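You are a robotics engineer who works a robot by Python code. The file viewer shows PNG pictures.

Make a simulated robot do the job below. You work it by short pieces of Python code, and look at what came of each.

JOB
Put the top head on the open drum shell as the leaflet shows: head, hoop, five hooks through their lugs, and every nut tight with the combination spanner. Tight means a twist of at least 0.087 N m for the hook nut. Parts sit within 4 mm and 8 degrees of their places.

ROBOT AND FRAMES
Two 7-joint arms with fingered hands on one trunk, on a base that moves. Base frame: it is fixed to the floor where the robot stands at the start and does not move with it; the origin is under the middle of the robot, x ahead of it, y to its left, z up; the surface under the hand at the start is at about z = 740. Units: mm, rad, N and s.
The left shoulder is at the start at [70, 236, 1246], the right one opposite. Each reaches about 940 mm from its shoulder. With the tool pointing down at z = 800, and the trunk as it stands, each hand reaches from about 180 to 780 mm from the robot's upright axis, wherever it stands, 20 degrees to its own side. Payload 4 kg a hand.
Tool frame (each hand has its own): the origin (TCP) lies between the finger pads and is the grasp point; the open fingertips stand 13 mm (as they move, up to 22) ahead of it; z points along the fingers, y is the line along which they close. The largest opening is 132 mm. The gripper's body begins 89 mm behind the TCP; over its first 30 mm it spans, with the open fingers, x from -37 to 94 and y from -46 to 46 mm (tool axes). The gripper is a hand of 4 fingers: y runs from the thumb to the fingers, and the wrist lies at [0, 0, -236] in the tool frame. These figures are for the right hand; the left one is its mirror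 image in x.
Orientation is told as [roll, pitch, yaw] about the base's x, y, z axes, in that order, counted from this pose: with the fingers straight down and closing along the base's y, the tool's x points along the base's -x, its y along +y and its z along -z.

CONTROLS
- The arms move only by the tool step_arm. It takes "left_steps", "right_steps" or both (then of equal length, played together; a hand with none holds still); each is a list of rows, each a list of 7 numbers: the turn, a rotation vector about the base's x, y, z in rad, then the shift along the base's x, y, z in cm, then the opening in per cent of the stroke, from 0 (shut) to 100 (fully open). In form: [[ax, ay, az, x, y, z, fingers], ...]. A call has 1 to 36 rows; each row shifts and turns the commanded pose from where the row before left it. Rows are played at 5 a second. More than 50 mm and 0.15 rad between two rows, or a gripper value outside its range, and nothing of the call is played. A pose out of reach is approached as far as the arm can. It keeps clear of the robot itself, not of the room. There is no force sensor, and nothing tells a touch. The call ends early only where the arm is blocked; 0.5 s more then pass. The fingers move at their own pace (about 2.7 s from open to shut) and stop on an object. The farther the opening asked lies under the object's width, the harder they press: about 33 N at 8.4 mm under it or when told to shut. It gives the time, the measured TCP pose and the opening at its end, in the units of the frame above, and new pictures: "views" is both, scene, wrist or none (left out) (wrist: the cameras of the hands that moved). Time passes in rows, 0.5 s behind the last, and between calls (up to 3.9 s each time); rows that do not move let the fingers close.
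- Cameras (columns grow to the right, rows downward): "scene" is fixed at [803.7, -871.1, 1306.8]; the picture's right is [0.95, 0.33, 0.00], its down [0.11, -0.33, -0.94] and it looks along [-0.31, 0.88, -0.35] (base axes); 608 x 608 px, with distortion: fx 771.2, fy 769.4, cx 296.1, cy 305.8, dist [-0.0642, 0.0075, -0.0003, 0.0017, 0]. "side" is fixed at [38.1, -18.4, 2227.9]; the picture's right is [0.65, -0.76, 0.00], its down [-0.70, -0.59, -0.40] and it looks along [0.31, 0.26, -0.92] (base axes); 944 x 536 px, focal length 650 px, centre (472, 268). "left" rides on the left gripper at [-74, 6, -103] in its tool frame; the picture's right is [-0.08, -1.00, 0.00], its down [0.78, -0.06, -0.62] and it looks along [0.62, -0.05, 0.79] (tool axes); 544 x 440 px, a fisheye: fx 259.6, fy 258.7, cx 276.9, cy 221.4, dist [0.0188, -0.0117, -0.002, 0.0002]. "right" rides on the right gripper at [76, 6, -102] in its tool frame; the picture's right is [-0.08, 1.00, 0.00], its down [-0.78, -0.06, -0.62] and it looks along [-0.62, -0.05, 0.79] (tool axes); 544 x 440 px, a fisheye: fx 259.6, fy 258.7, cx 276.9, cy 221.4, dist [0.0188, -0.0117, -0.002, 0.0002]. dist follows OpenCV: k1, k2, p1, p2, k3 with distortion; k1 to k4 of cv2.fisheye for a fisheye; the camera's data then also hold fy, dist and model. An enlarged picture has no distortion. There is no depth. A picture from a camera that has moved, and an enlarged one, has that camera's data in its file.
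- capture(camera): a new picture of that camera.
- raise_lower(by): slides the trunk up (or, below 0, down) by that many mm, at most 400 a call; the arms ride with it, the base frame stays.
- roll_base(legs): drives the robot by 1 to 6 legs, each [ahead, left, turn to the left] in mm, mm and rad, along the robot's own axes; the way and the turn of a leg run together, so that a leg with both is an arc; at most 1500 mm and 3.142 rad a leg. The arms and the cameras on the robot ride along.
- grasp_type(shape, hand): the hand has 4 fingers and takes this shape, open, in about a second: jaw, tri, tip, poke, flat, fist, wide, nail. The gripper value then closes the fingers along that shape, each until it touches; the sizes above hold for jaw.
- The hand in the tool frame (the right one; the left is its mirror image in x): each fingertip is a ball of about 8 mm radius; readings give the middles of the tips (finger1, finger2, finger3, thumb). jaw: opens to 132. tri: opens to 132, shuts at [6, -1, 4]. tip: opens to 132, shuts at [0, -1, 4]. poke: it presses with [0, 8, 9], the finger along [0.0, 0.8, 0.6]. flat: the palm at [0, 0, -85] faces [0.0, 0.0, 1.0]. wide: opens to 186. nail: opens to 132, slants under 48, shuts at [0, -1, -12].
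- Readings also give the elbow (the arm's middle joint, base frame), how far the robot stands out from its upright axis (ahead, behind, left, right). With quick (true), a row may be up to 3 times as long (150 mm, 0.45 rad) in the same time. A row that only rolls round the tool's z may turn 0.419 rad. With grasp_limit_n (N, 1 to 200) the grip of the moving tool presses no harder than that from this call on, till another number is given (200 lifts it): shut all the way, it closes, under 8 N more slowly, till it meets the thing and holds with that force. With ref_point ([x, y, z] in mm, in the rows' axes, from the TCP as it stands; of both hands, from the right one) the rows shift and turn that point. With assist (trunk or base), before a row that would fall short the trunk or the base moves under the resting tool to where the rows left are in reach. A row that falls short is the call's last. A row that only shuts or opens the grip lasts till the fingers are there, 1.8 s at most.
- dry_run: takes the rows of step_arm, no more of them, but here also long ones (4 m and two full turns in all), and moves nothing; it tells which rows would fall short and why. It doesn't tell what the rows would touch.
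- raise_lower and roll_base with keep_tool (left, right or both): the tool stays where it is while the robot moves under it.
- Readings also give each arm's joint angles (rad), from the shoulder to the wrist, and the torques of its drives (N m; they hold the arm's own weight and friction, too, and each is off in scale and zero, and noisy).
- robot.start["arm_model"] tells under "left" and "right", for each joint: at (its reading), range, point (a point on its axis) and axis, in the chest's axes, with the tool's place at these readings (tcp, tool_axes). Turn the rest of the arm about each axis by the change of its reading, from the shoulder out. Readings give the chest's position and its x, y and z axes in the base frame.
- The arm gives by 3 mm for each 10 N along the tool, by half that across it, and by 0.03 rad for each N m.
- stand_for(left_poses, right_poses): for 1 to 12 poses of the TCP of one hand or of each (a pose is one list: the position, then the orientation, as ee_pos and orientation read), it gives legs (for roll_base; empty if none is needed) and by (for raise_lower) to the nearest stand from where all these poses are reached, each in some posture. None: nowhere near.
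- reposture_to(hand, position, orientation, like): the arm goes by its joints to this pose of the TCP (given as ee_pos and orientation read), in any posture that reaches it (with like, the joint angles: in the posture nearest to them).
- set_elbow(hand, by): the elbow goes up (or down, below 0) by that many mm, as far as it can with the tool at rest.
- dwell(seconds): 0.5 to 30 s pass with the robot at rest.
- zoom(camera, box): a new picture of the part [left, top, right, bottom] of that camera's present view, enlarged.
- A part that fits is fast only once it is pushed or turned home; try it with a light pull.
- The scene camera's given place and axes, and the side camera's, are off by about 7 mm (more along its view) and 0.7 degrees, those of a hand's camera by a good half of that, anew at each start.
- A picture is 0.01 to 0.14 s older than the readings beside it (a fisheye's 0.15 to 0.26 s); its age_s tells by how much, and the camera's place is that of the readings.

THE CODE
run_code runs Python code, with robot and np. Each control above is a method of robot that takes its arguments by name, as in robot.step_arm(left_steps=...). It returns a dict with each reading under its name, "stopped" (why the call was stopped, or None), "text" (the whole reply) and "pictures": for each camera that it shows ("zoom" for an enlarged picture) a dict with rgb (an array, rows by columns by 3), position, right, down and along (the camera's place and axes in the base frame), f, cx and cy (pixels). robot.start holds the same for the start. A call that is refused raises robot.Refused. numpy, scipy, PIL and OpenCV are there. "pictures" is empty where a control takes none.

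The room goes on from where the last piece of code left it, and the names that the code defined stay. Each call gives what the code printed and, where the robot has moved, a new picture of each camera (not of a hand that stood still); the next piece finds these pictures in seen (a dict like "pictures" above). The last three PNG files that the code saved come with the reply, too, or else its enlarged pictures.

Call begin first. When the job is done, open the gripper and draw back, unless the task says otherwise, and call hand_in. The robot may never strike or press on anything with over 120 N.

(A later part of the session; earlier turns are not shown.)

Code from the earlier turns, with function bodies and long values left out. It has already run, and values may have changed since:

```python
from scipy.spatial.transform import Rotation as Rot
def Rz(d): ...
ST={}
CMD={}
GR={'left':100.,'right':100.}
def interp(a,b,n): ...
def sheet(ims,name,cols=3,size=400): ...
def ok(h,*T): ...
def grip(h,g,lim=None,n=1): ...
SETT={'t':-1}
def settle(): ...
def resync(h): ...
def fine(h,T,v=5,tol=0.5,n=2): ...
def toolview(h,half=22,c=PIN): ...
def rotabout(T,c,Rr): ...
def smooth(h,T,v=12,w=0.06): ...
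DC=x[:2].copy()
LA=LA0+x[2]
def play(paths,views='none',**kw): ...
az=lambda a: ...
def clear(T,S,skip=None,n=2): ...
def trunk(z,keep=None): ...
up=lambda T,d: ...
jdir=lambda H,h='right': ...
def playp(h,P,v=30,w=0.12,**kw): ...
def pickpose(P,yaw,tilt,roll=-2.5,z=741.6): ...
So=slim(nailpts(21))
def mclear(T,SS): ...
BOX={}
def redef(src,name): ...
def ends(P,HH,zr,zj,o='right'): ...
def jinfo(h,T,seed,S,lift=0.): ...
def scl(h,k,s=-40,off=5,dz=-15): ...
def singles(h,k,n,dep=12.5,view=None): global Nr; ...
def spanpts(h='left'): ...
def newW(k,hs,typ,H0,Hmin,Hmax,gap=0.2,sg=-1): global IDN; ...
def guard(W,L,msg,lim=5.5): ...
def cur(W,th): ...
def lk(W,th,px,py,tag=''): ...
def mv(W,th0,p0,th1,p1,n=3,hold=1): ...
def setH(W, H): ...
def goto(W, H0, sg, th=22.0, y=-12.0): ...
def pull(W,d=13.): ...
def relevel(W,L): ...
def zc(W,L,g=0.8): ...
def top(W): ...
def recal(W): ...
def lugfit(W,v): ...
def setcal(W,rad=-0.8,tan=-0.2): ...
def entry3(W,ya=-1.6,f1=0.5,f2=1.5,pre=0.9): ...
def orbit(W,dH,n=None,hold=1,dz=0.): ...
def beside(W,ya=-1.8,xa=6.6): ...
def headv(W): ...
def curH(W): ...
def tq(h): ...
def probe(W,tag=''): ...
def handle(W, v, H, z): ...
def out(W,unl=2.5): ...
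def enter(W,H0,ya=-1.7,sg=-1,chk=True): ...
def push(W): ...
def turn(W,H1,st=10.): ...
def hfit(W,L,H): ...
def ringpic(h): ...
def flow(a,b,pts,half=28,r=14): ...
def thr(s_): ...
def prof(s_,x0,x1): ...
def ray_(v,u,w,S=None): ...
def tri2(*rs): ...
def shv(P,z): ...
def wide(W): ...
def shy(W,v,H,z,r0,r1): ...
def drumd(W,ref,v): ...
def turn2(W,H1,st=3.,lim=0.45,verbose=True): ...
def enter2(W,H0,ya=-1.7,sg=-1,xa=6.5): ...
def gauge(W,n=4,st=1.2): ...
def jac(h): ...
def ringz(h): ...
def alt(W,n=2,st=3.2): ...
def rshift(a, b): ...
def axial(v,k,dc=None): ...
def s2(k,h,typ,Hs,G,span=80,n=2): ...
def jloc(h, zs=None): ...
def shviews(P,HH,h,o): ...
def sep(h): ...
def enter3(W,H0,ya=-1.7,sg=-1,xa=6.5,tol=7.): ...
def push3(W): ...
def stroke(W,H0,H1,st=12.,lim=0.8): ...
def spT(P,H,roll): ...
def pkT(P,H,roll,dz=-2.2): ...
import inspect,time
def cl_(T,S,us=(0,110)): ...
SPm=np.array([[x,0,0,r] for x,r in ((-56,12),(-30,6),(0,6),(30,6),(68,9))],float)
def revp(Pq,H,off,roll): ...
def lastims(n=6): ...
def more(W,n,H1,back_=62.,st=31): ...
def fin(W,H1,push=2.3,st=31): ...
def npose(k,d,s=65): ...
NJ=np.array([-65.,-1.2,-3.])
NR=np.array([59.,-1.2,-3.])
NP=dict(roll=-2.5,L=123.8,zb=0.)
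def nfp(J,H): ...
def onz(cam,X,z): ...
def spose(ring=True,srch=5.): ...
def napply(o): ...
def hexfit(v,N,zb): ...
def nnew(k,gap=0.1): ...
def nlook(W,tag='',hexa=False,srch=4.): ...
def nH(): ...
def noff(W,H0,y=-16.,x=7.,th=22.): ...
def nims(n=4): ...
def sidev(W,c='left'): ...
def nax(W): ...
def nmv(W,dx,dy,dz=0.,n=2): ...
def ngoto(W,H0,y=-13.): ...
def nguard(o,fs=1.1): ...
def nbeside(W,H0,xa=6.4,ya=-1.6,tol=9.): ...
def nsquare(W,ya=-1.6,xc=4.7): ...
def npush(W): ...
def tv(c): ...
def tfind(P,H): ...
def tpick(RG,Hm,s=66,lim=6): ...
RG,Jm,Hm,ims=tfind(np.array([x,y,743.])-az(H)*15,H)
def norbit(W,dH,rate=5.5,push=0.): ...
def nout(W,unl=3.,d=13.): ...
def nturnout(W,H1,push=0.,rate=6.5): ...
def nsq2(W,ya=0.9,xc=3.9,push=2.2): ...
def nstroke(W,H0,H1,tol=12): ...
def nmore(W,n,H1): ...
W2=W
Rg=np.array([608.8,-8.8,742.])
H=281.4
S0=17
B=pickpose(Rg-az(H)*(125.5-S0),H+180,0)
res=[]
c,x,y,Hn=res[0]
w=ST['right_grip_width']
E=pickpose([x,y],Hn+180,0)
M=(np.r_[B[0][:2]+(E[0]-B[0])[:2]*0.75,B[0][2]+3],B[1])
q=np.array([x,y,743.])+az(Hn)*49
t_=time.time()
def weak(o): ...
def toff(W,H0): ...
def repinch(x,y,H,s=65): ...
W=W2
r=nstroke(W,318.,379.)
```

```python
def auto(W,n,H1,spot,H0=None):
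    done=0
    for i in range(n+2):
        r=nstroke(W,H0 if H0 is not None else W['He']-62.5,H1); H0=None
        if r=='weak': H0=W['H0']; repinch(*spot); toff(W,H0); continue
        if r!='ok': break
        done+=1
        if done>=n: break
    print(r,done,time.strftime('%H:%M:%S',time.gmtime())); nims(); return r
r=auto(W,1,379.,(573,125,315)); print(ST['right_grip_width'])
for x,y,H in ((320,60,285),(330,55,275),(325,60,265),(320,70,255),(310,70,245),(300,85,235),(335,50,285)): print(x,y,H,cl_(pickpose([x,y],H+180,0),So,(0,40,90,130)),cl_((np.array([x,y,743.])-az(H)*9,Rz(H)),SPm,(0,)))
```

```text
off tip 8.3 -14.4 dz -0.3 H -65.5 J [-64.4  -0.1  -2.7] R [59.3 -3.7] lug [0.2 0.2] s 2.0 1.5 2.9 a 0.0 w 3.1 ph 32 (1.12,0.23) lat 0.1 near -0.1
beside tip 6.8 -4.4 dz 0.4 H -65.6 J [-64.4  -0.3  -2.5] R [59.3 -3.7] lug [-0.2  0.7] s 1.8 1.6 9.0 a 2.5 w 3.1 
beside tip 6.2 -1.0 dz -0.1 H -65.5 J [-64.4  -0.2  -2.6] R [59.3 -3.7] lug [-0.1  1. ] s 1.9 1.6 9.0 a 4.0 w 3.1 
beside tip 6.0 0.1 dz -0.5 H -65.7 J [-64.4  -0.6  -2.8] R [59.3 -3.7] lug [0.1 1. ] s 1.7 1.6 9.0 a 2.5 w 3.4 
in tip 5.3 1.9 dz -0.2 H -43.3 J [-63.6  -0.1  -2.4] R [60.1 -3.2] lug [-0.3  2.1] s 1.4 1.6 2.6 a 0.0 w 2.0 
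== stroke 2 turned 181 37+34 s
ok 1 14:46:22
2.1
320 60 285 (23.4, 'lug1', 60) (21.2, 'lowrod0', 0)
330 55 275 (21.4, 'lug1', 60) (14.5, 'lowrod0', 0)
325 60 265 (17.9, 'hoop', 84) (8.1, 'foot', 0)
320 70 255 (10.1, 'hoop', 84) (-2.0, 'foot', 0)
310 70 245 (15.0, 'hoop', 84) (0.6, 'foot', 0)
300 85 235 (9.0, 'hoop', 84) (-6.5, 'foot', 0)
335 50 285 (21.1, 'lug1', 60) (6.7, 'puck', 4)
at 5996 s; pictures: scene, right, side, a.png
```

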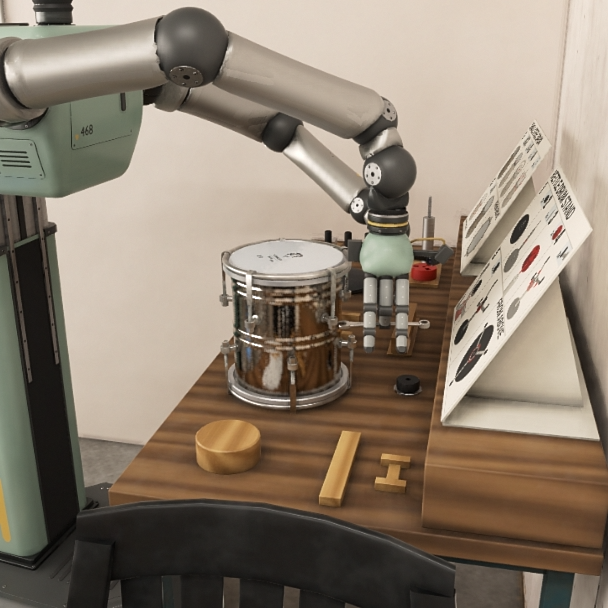

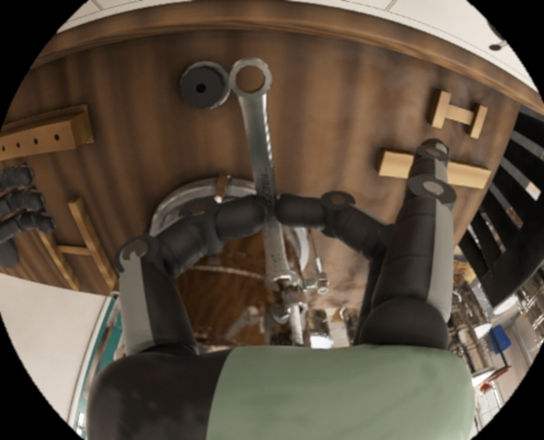

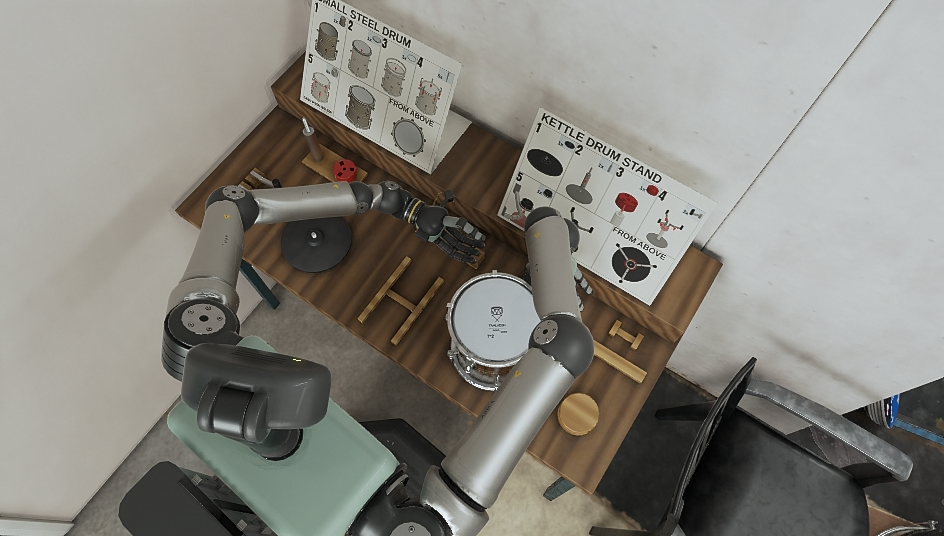

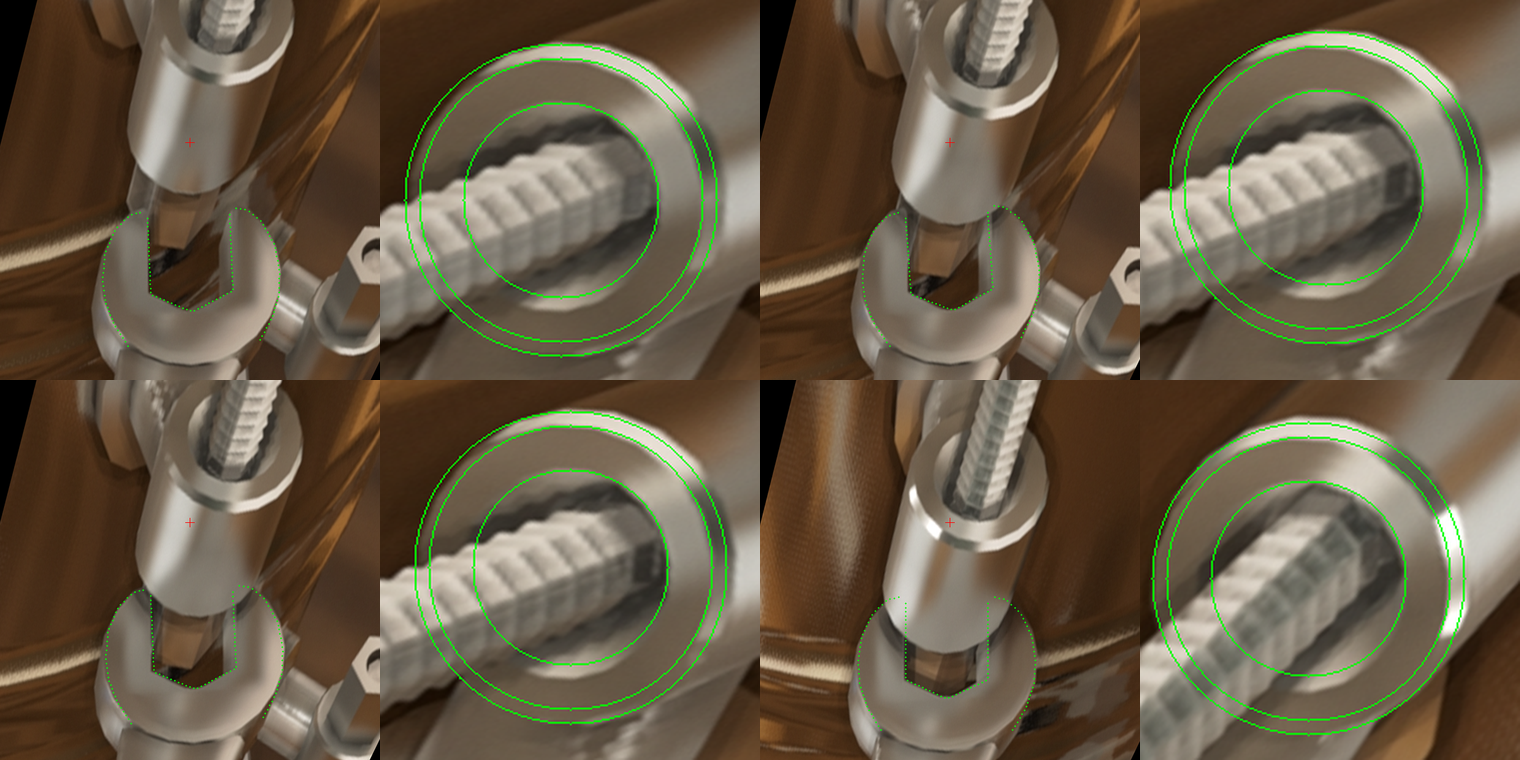

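```python
def narc(W,H0,y=-20):
    W['H0']=H0; T=noff(W,H0,y=y); C=CMD['right']; D=np.r_[DC,0]; r0=C[0]-D; r1=T[0]-D; a0=np.degrees(np.arctan2(r0[1],r0[0])); da=(np.degrees(np.arctan2(r1[1],r1[0]))-a0+180)%360-180; H1=H0+W['sg']*22; Ha=nH(); dH=(H1-Ha-da+180)%360-180+da
    Pp=[(np.r_[(C[0]+az(a0)*5)[:2],T[0][2]],C[1])]
    for s in np.linspace(0,1,7)[1:]: r=np.hypot(*r0[:2])*(1-s)+np.hypot(*r1[:2])*s+25*np.sin(np.pi*s); Pp.append((D+az(a0+da*s)*r+[0,0,T[0][2]],nfp(np.zeros(3),Ha+dH*s)[1]))
    c=min(mclear(Q,[So]) for Q in Pp); cj=min(clear(Q,np.array([[*NJ,12.]]),n=1)[0] for Q in Pp[:-1]); print('arc',c,cj); assert c[0]>4 and cj[0]>4 and ok('right',*Pp); playp('right',Pp,v=35,w=0.12); resync('right')
def firstlook(W):
    o=nlook(W,'first',True,srch=6); napply(o); x=o['hx']; sheet([o['f']['im'],x['im'],o['il']],'a.png',3,450); H0=(x['caz']-14.6-LA[W['k']]+25)%60-25+LA[W['k']]; print('H0',H0,'rel',H0-LA[W['k']]); return o,H0
t_=time.time(); repinch(573,125,315); W=nnew(1,0.15); W['cal']=-1.5*az(LA[1]); W1=W; narc(W,LA[1]); o,H0=firstlook(W)
print(ok('right',noff(W,LA[1]-25),nfp(o['N'],LA[1]+50),noff(W,LA[1]),pickpose([322,58],102,0)), time.time()-t_)
```

```text
way (16.5, 'board', 19) H 315.0
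w 4.4 25 s
arc (29.4, 'hook1', 85) (11.2, 'lug2', 0)
first tip 9.9 -20.9 dz -1.2 H -123.6 J [-64.    0.4  -2.1] R [59.7 -3.4] lug [0.3 1.5] s 1.7 1.3 2.8 a -3.5 w 4.0 ph 38 (1.20,0.31) lat 0.0 near -0.6
H0 262.9 rel 5.264104217114777
True 42.962380170822144
at 6012 s; pictures: scene, right, side, a.png
```

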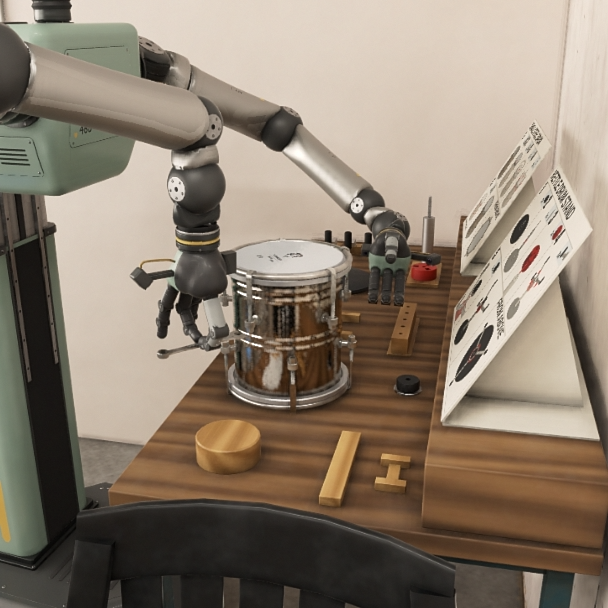

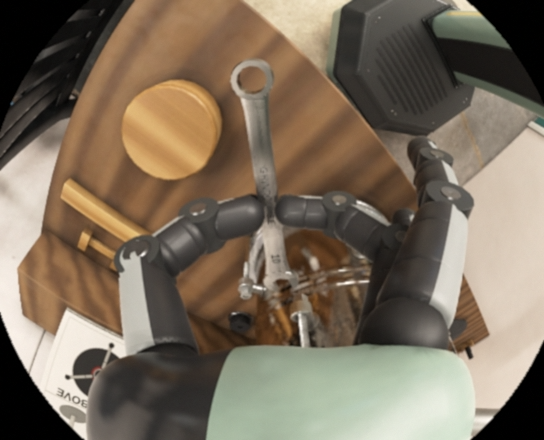

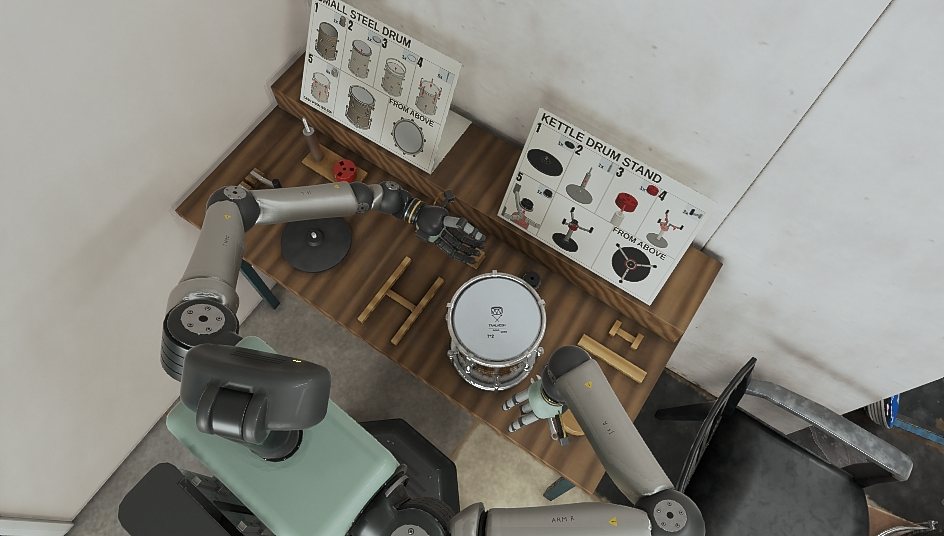

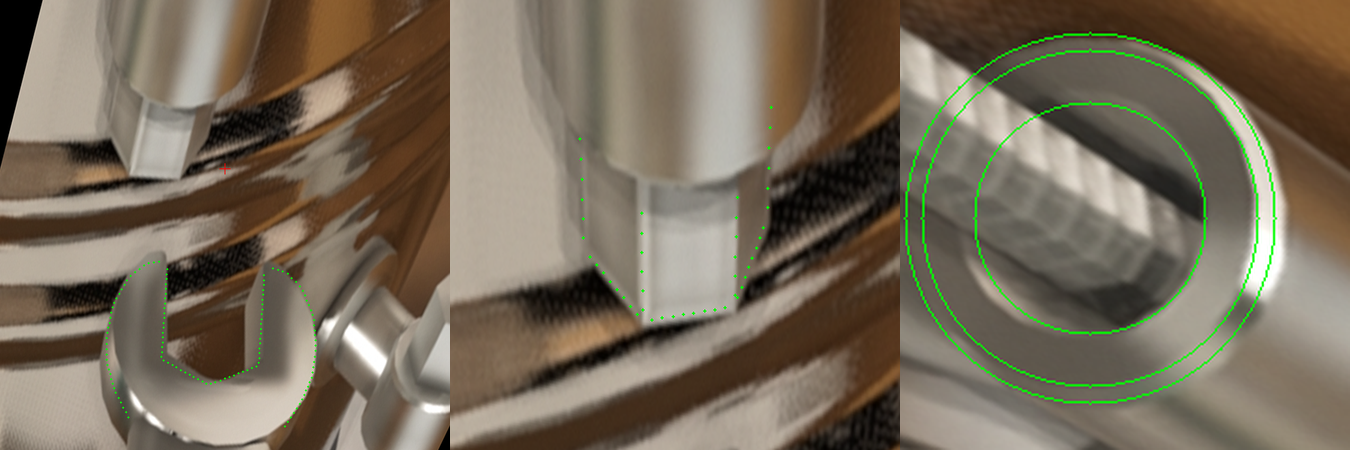

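```python
def weak(o): return ST['right_grip_width']<2.75 or abs(NP['roll']+2)>11
redef(inspect.getsource(nbeside).replace("nguard(o); x=o['hx']","nguard(o); o=nroll(W,o,H0); x=o['hx']"),'nbeside')
def nroll(W,o,H0):
    a=o['f']['ang']-0.9
    if abs(a)>2.8 and ST['right_grip_width']>=2.75:
        NP['roll']-=1.3*a; napply(o); ngoto(W,H0); o=nlook(W,'off2',True); nguard(o); print('roll',round(NP['roll'],1))
    return o
NP['roll']=3.; x=o['hx']; W['cal']=W['cal']+0.6*(x['lat']*x['ex']+x['near']*x['u']); SP1=(322,58,282)
r=auto(W,2,LA[1]+49,SP1,H0=H0); print(ST['right_grip_width'])
```

```text
off tip 6.2 -13.3 dz 0.5 H -119.2 J [-63.9   0.4  -2.7] R [59.9 -3.3] lug [0.  0.1] s 1.4 1.4 2.5 a 0.0 w 3.9 ph 38 (1.11,0.23) lat 0.1 near -0.2
beside tip 7.3 -5.1 dz -0.2 H -119.2 J [-63.9   0.6  -2.5] R [59.9 -3.3] lug [0.7 2. ] s 1.5 1.3 9.0 a 1.5 w 3.9 
beside tip 6.9 -0.5 dz -1.0 H -119.2 J [-63.9   0.4  -4.6] R [59.9 -3.3] lug [0.4 1.5] s 1.5 1.4 9.0 a -2.0 w 3.1 
beside tip 5.8 0.6 dz 0.3 H -119.4 J [-63.9   0.2  -4.5] R [59.9 -3.3] lug [0.3 1.6] s 1.5 1.4 9.0 a -3.0 w 3.1 
in tip 6.1 1.9 dz -0.8 H -96.2 J [-63.4   1.1  -4.9] R [60.3 -3.7] lug [0.7 0.5] s 1.0 1.4 2.4 a -4.0 w 2.8 
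== stroke 1 turned 41 28+22 s
off tip 8.1 -15.1 dz 1.2 H -137.6 J [-63.9   1.2  -2. ] R [59.8 -3.1] lug [-0.6  1.1] s 1.6 1.3 2.0 a 5.5 w 2.0 ph 15 (1.11,0.07) lat 0.8 near -0.1
way (23.3, 'lug1', 60) H 282.0
w 3.2 14 s
way (29.9, 'lug1', 60)
off tip 9.9 -12.8 dz 1.5 H -141.2 J [-65.    0.3  -1.7] R [58.8 -2. ] lug [-0.2  0.4] s 2.0 1.4 2.4 a -1.5 w 3.2 ph 18 (1.18,0.16) lat 1.0 near -0.4
beside tip 6.4 -3.7 dz -0.1 H -141.3 J [-65.    0.2  -1.5] R [58.8 -2. ] lug [-0.5  0.9] s 1.7 1.5 9.0 a -6.0 w 3.2 
beside tip 7.2 -0.7 dz -0.8 H -141.4 J [-65.    0.1  -1.9] R [58.8 -2. ] lug [1.6 1.3] s 1.6 1.5 9.0 a -3.0 w 3.2 
in tip 5.1 -0.3 dz 1.0 H -116.3 J [-62.2   1.2  -0.9] R [61.5 -2.4] lug [0.2 1.2] s 1.4 1.4 2.7 a -1.5 w 2.7 
in2 tip 5.4 -0.0 dz 0.5 H -116.5 J [-62.3   1.1  -0.7] R [61.4 -2.5] lug [-0.1  2.1] s 1.4 1.3 2.7 a -1.5 w 2.7 
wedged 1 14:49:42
2.7
at 6049 s; pictures: scene, right, side, a.png
```

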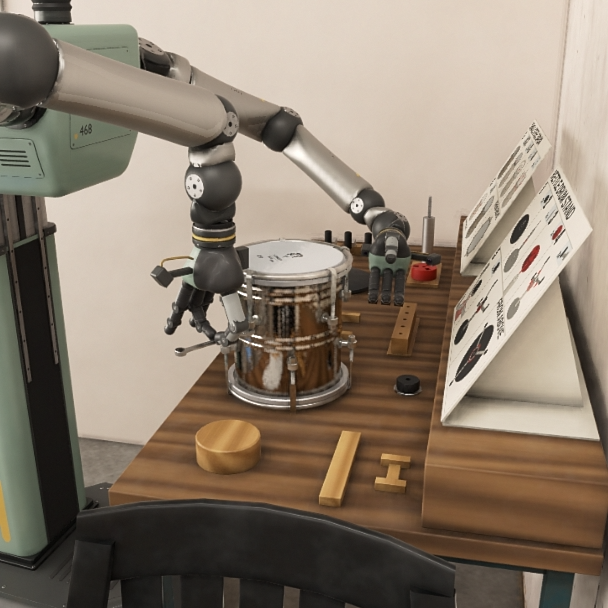

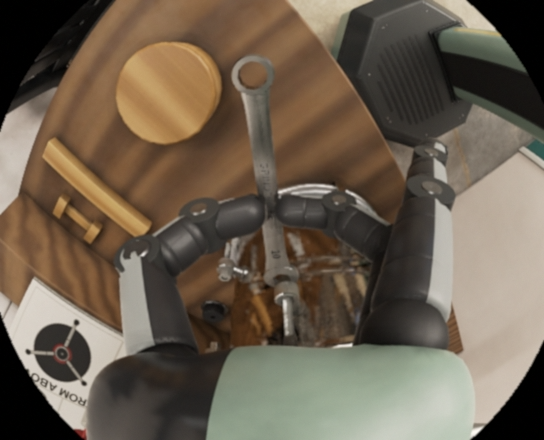

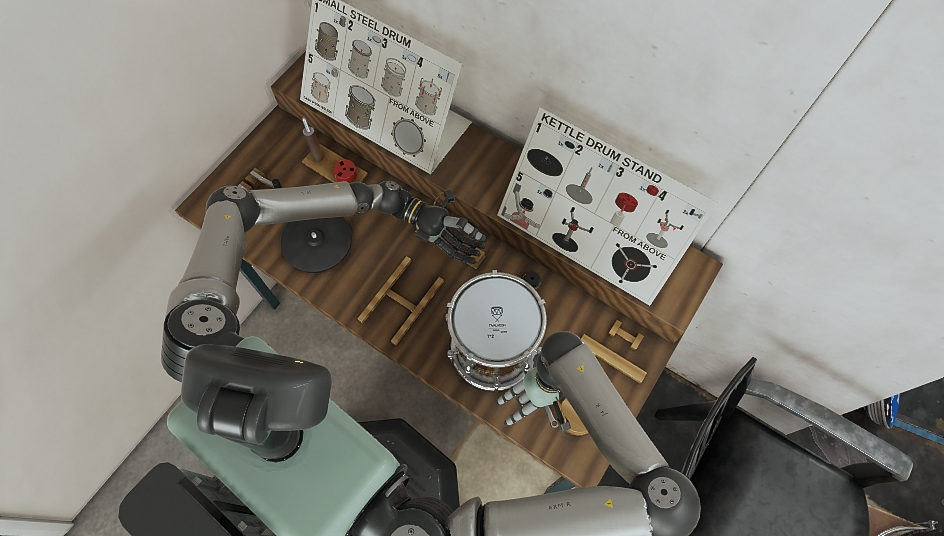

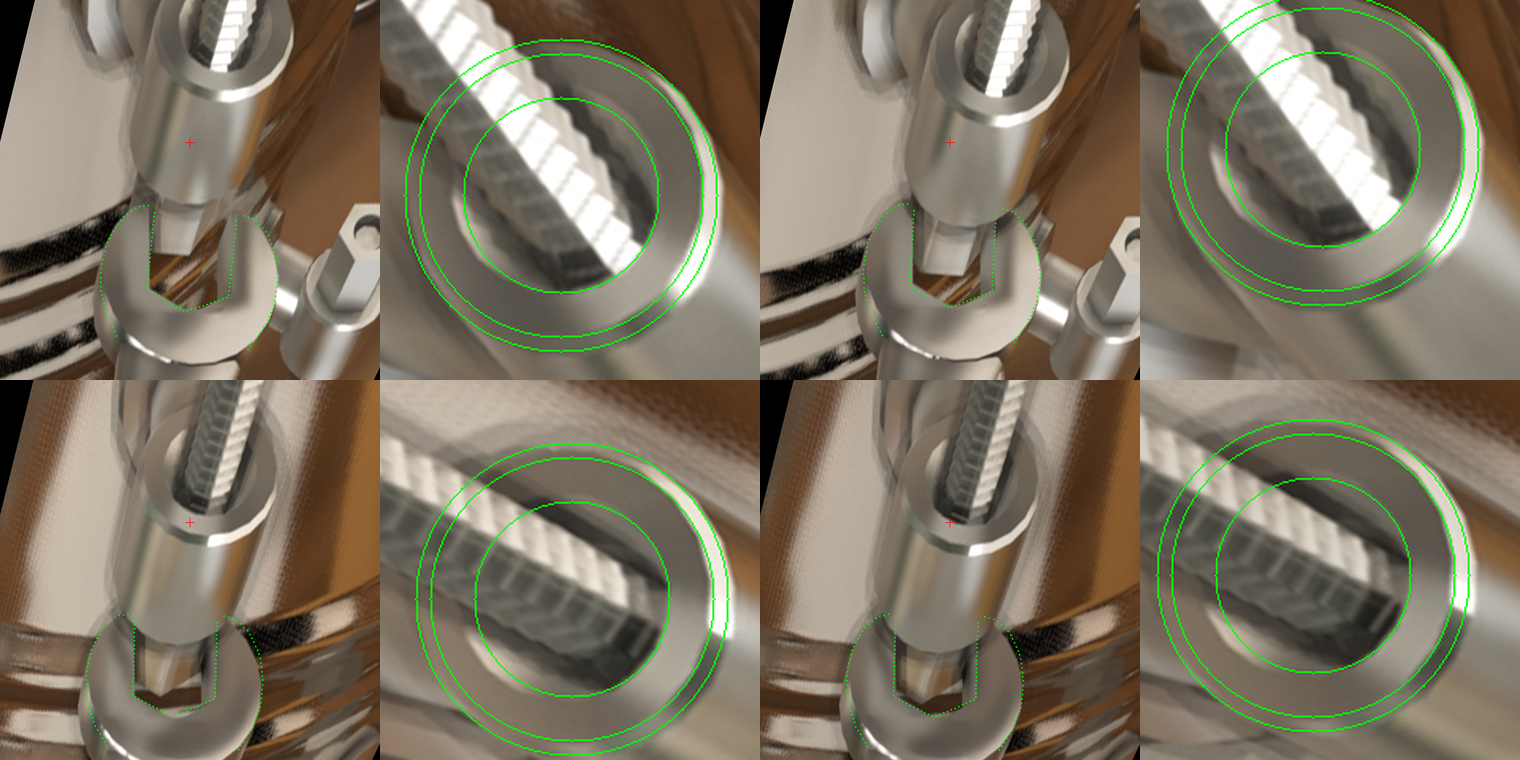

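```python
def nfree(W,dr,dH,push):
    o=W['L']; T=CMD['right']; Jc=T[0]+T[1]@o['Jt']; Nc=T[0]+T[1]@(o['R'].T@(o['N']-o['t'])); ey=jdir(o['H'],'right'); T1=rotabout(T,Jc,Rot.from_rotvec(T[1][:,0]*np.radians(dr)).as_matrix()); T2=rotabout(T1,Nc,Rz(dH)); NP['roll']+=dr; W['H0']+=dH
    play({'right':[(T[0]-ey*0.8,T[1]),(T1[0]-ey*0.8,T1[1]),T2,(T2[0]+ey*push*0.5,T2[1]),(T2[0]+ey*push,T2[1])]}); SETT['t']=ST['time_s']; return nlook(W,'free',True)
t_=time.time(); o=nfree(W,4.,-4.,1.5)
if o['tip'][1]>1.3 and ST['right_grip_width']>1.5: nturnout(W,LA[1]+49,min(6.4-o['tip'][1],4.8)); print('turned',W['turned'])
sheet([o['f']['im'],o['v'],o['hx']['im']],'a.png',3,450); print(ST['right_grip_width'], time.time()-t_)
```

```text
free tip 5.4 1.5 dz -0.3 H -120.2 J [-61.8   1.6  -0.6] R [61.9 -2.9] lug [-0.7  1. ] s 0.9 1.5 2.8 a 3.0 w 2.6 ph 15 (0.87,0.11) lat 1.6 near -1.5
turned 105.62313340928199
0.0 18.312905311584473
at 6055 s; pictures: scene, right, side, a.png
```

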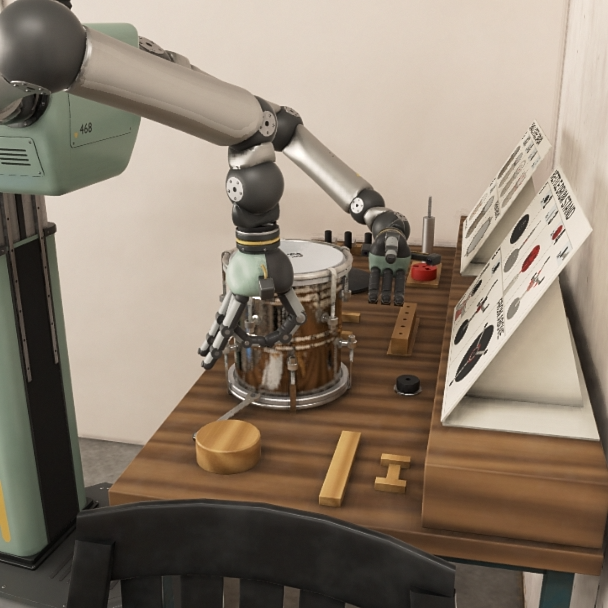

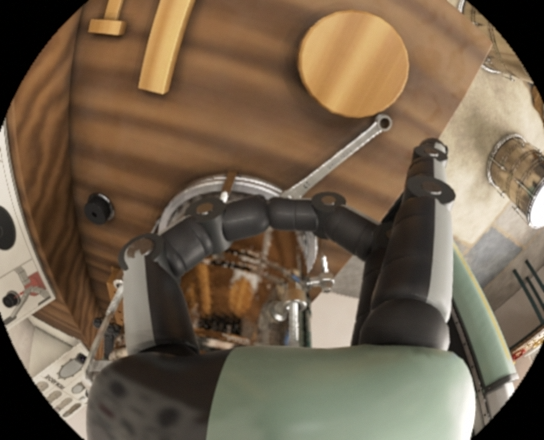

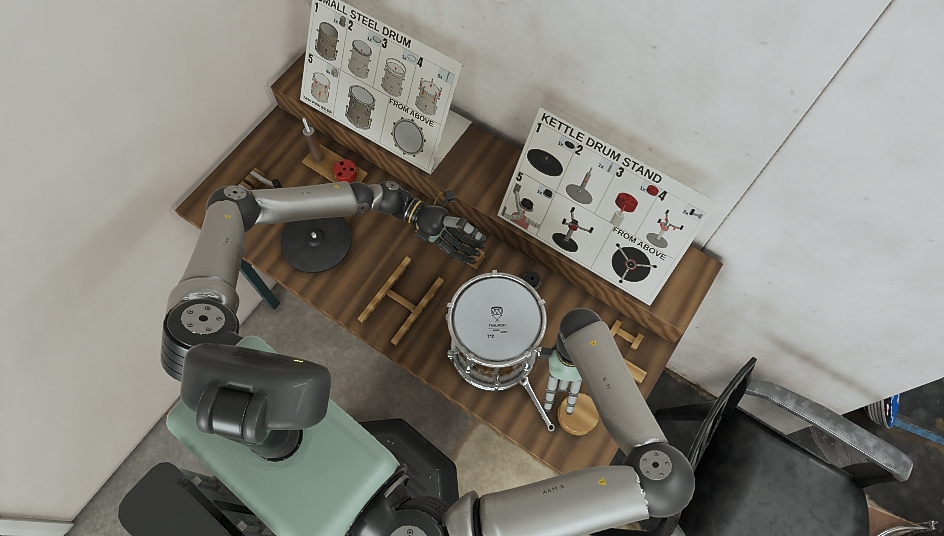

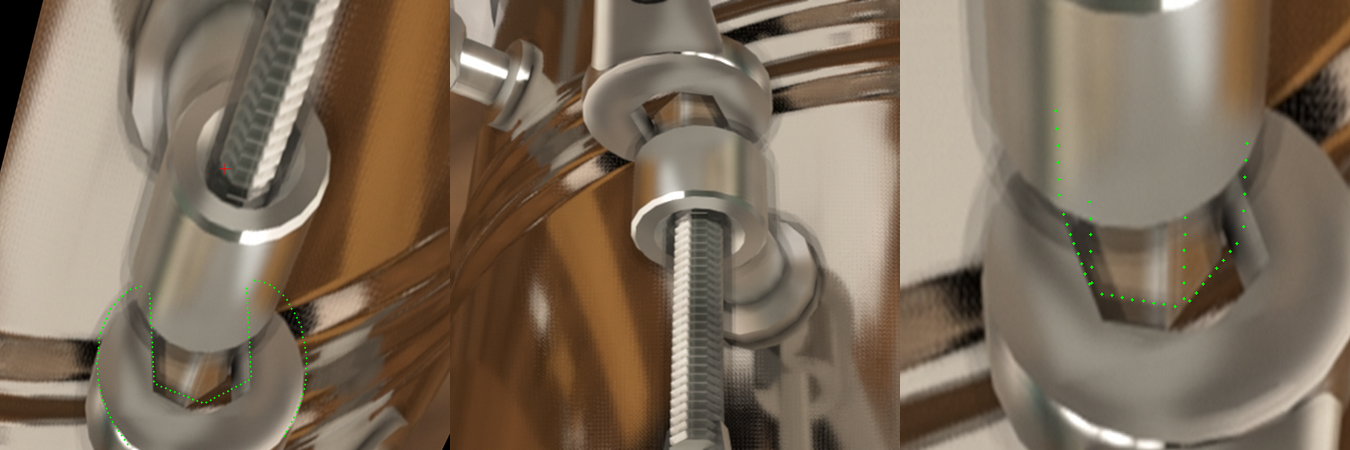

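```python
t_=time.time(); W['turned']=41.; GR['right']=14.; Tq=pickpose([362,45],73,0,z=800.); C=CMD['right']; print(mclear(Tq,[So])); playp('right',[(C[0]+az(290)*10,C[1]),(np.r_[Tq[0][:2],860],Tq[1]),Tq],v=28,w=0.13); resync('right')
c=tv([365,45.]); print(time.time()-t_)
```

```text
(9.4, 'hook1', 86)
7.798709154129028
at 6058 s; pictures: scene, right, side, a.png
```

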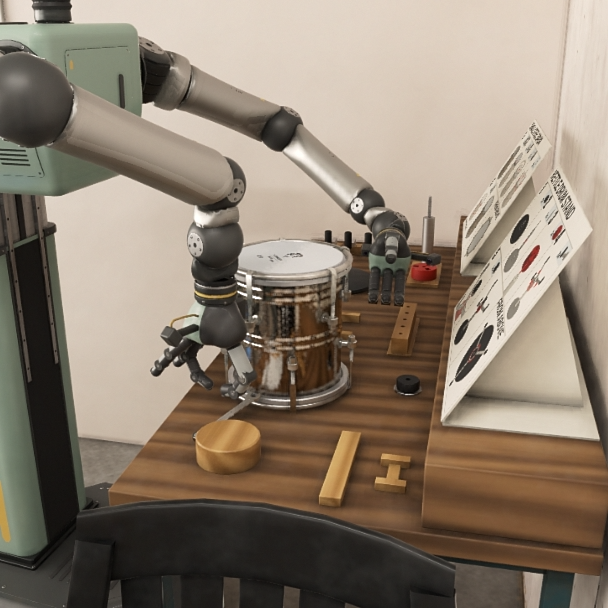

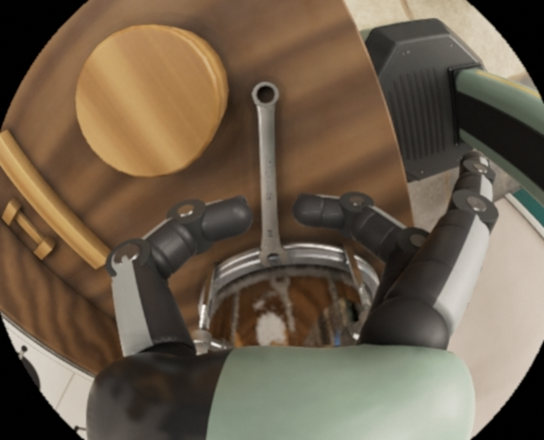

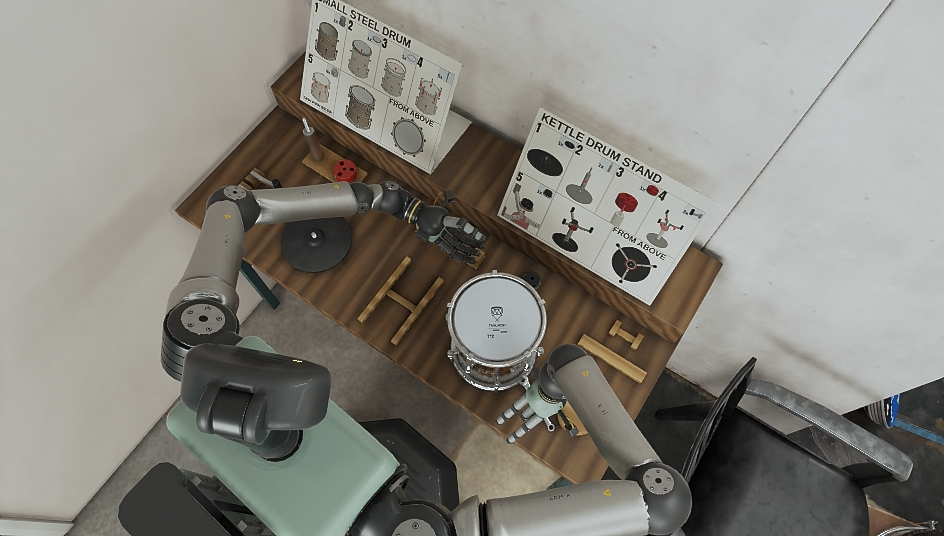

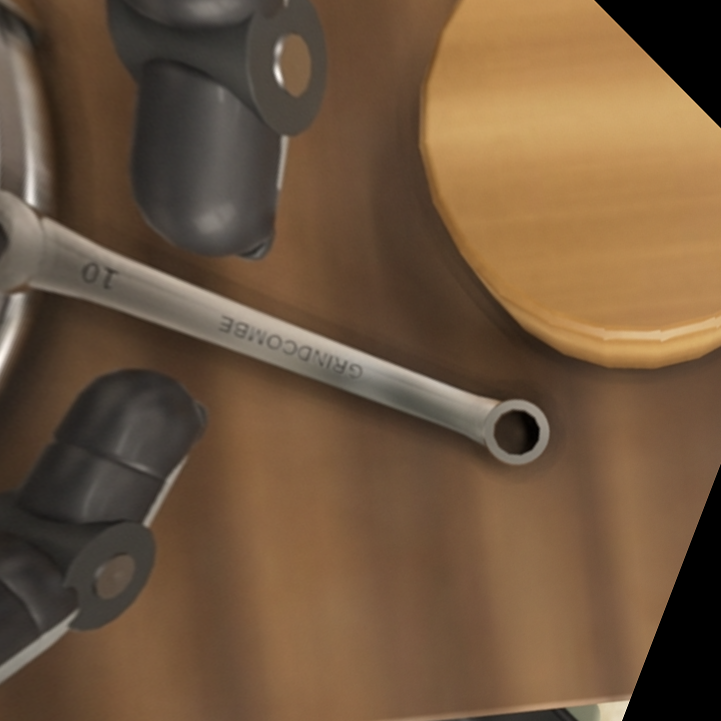

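```python
t_=time.time(); Hm=249.4; RG=np.array([347.0,6.0,744.2]); Pq=RG-az(Hm)*59; Pq[2]=749.; RRt=Rot.from_rotvec(az(Hm+90)*np.radians(6.)).as_matrix(); B=rotabout(pickpose(Pq,Hm+180,0,z=747.2),Pq,RRt); print((RRt@az(Hm)).round(2),cl_(B,So,(0,30,60)),np.hypot(*(B[0][:2]+B[1][:2,1]*-46-[409,-24])))
smooth('right',up(B,8),v=16); fine('right',B,v=4,n=1); grip('right',0,6,n=3); settle(); w=ST['right_grip_width']; print(w); assert 2.5<w<9
play({'right':[(B[0]+az(Hm)*d+[0,0,z],B[1]) for d,z in ((0.5,2),(3,6),(8,12),(14,20))]}); NJ[:]=[-65,0.3,-3.4]; NR[:]=[59,-2.5,-2.6]; NP['roll']=-2.; BOX.clear(); toff(W,245.); o,H0=firstlook(W); print(time.time()-t_)
```

```text
[-0.35 -0.93 -0.1 ] (0.6, 'lug1', 85) 70.19096409513614
6.6
way (23.7, 'hook1', 85)
first tip 7.8 -25.4 dz -0.3 H -136.6 J [-64.9  -1.   -3.9] R [58.9 -4.6] lug [0.3 1.6] s 1.2 1.5 2.5 a -5.0 w 3.1 ph 38 (1.29,0.24) lat -0.1 near -0.4
H0 262.9 rel 5.264104217114777
24.852633476257324
at 6069 s; pictures: scene, right, side, a.png
```

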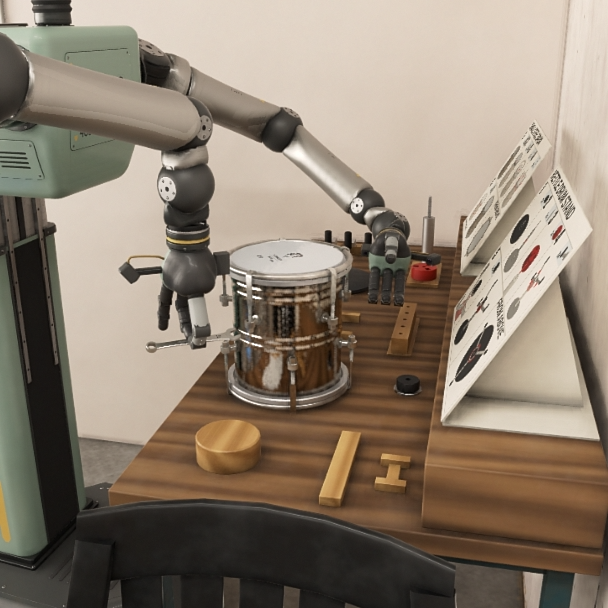

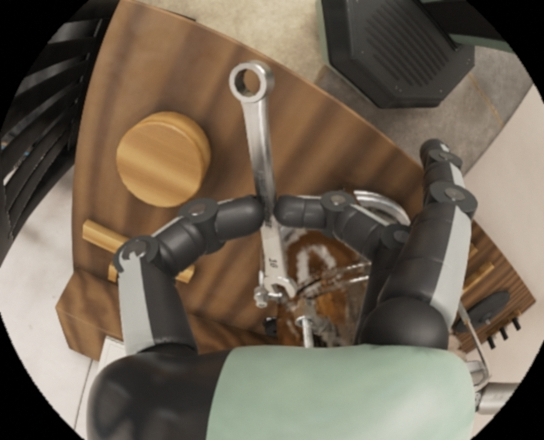

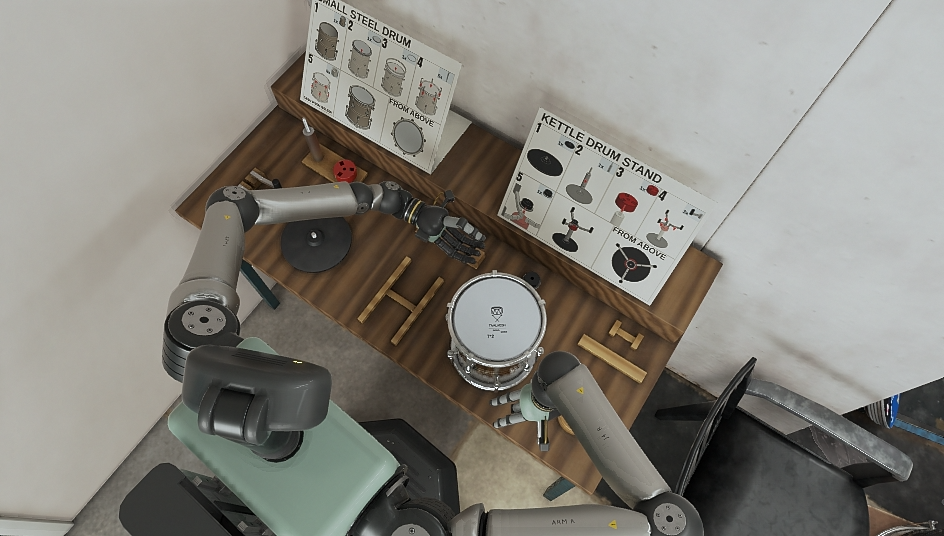

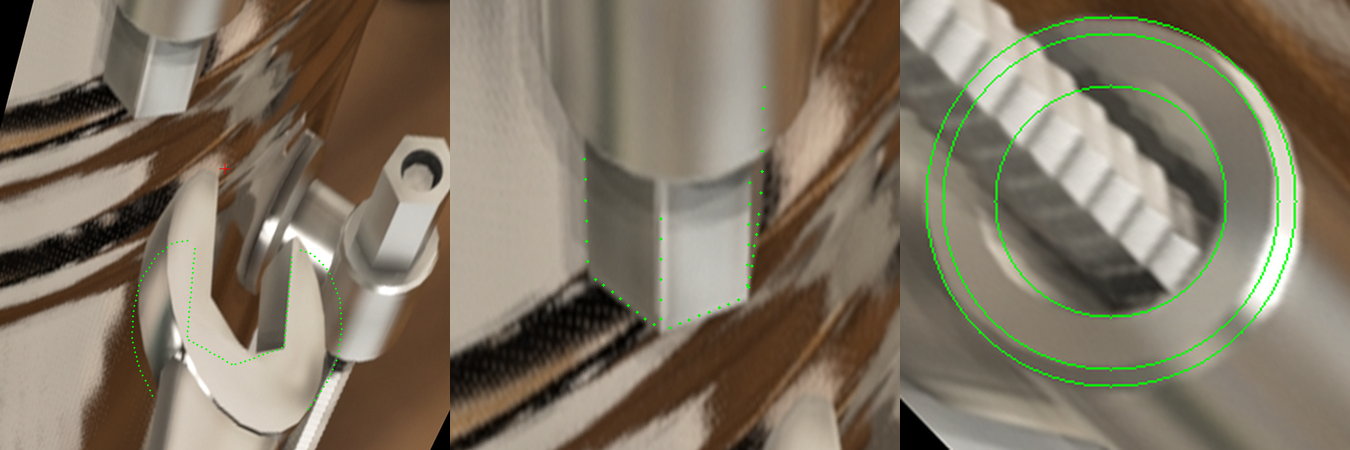

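```python
def repinch(x,y,H,s=65,z=743.):
    t_=time.time(); C=CMD['right']; a=NR-NJ; dy=np.degrees(np.arctan2(-a[1],a[0])); B=pickpose([x,y],H+180-dy,0,z=z); s0=-NJ[0]
    Pp=[(C[0]+az(nH())*12,C[1]),(np.r_[B[0][:2],C[0][2]],B[1]),up(B,14)]; c=min(mclear(Q,[So]) for a,b in zip(Pp[:-1],Pp[1:]) for Q in interp(a,b,5)); print('way',c); assert c[0]>2
    playp('right',Pp,v=28,w=0.11); play({'right':[up(B,7),up(B,2.5),B]}); grip('right',14); play({'right':[up(B,5),up(B,11),up(B,14)]}); resync('right')
    RG,Jm,Hm,ims=ends(np.array([x,y,743.])+az(H)*(56-s0),H,744.2,742.9)
    if abs(np.linalg.norm(RG-Jm)-124)>2.5: sheet(ims,'c.png',2,500); raise RuntimeError('ends')
    B=pickpose(RG-az(Hm)*(124-s),Hm+180,0,z=741.8); fine('right',B,v=5,n=1); grip('right',0,6,n=3); settle(); play({'right':[up(B,d) for d in (2,6,12,18)]}); w=ST['right_grip_width']; print('w',w,'%.0f s'%(time.time()-t_)); assert 2.5<w<5.5
    NJ[:]=[-s,0.3,-3.2]; NR[:]=[124-s,-2.5,-2.8]; NP['roll']=-2.0
redef(inspect.getsource(nguard).replace("np.abs(o['Jt']-NJ).max()>5","np.abs(o['Jt']-NJ).max()>5"),'nguard')
redef(inspect.getsource(nsq2).replace("nlook(W,'in')","nlook(W,'in',srch=6.)"),'nsq2')
redef(inspect.getsource(nstroke).replace("o=nlook(W,'in2')","o=nlook(W,'in2',srch=6.)").replace("    o=nsq2(W)\n","    o=nsq2(W); napply(o)\n"),'nstroke')
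NJ[:]=[-65,-0.3,-3.4]; NR[:]=[59,-3.5,-2.6]; W['turned']=60.; repinch(*SP1,z=745.5); toff(W,262.9); r=auto(W,1,LA[1]+49,SP1,H0=262.9); print(ST['right_grip_width'])
```

```text
way (23.3, 'lug1', 60)
ring [332.347   1.489 744.2  ] 3.22 jaw [307.699 121.543 742.9  ] {'lat': 0.72, 'dep': -0.32, 'ang': 0.0, 's': 3.93} len 122.6 H -78.4
w 3.7 23 s
way (27.7, 'hook1', 83)
off tip 6.5 -12.7 dz 3.9 H -119.2 J [-64.8  -0.4  -0.5] R [59.  -2.7] lug [ 0.  -0.2] s 1.5 1.4 2.0 a -3.5 w 3.7 ph 36 (1.10,0.22) lat -0.2 near -0.3
off2 tip 6.2 -12.6 dz -0.0 H -119.5 J [-64.3  -0.6  -0.7] R [59.4 -2.1] lug [ 0. -0.] s 1.3 1.4 2.3 a 2.0 w 3.7 ph 38 (0.97,0.04) lat -0.1 near -0.4
roll 3.7
beside tip 8.2 -5.2 dz 2.7 H -119.4 J [-64.1  -0.1   2.4] R [59.4 -2.1] lug [-0.2  2.2] s 0.5 1.5 9.0 a -4.0 w 2.5 
Traceback (most recent call last):
  File "code775", line 12, in <module>
    NJ[:]=[-65,-0.3,-3.4]; NR[:]=[59,-3.5,-2.6]; W['turned']=60.; repinch(*SP1,z=745.5); toff(W,262.9); r=auto(W,1,LA[1]+49,SP1,H0=262.9); print(ST['right_grip_width'])
                                                                                                          ~~~~^^^^^^^^^^^^^^^^^^^^^^^^^^^
  File "code769", line 4, in auto
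    r=nstroke(W,H0 if H0 is not None else W['He']-62.5,H1); H0=None
RuntimeError: guard
at 6090 s; pictures: scene, right, side, c.png
```

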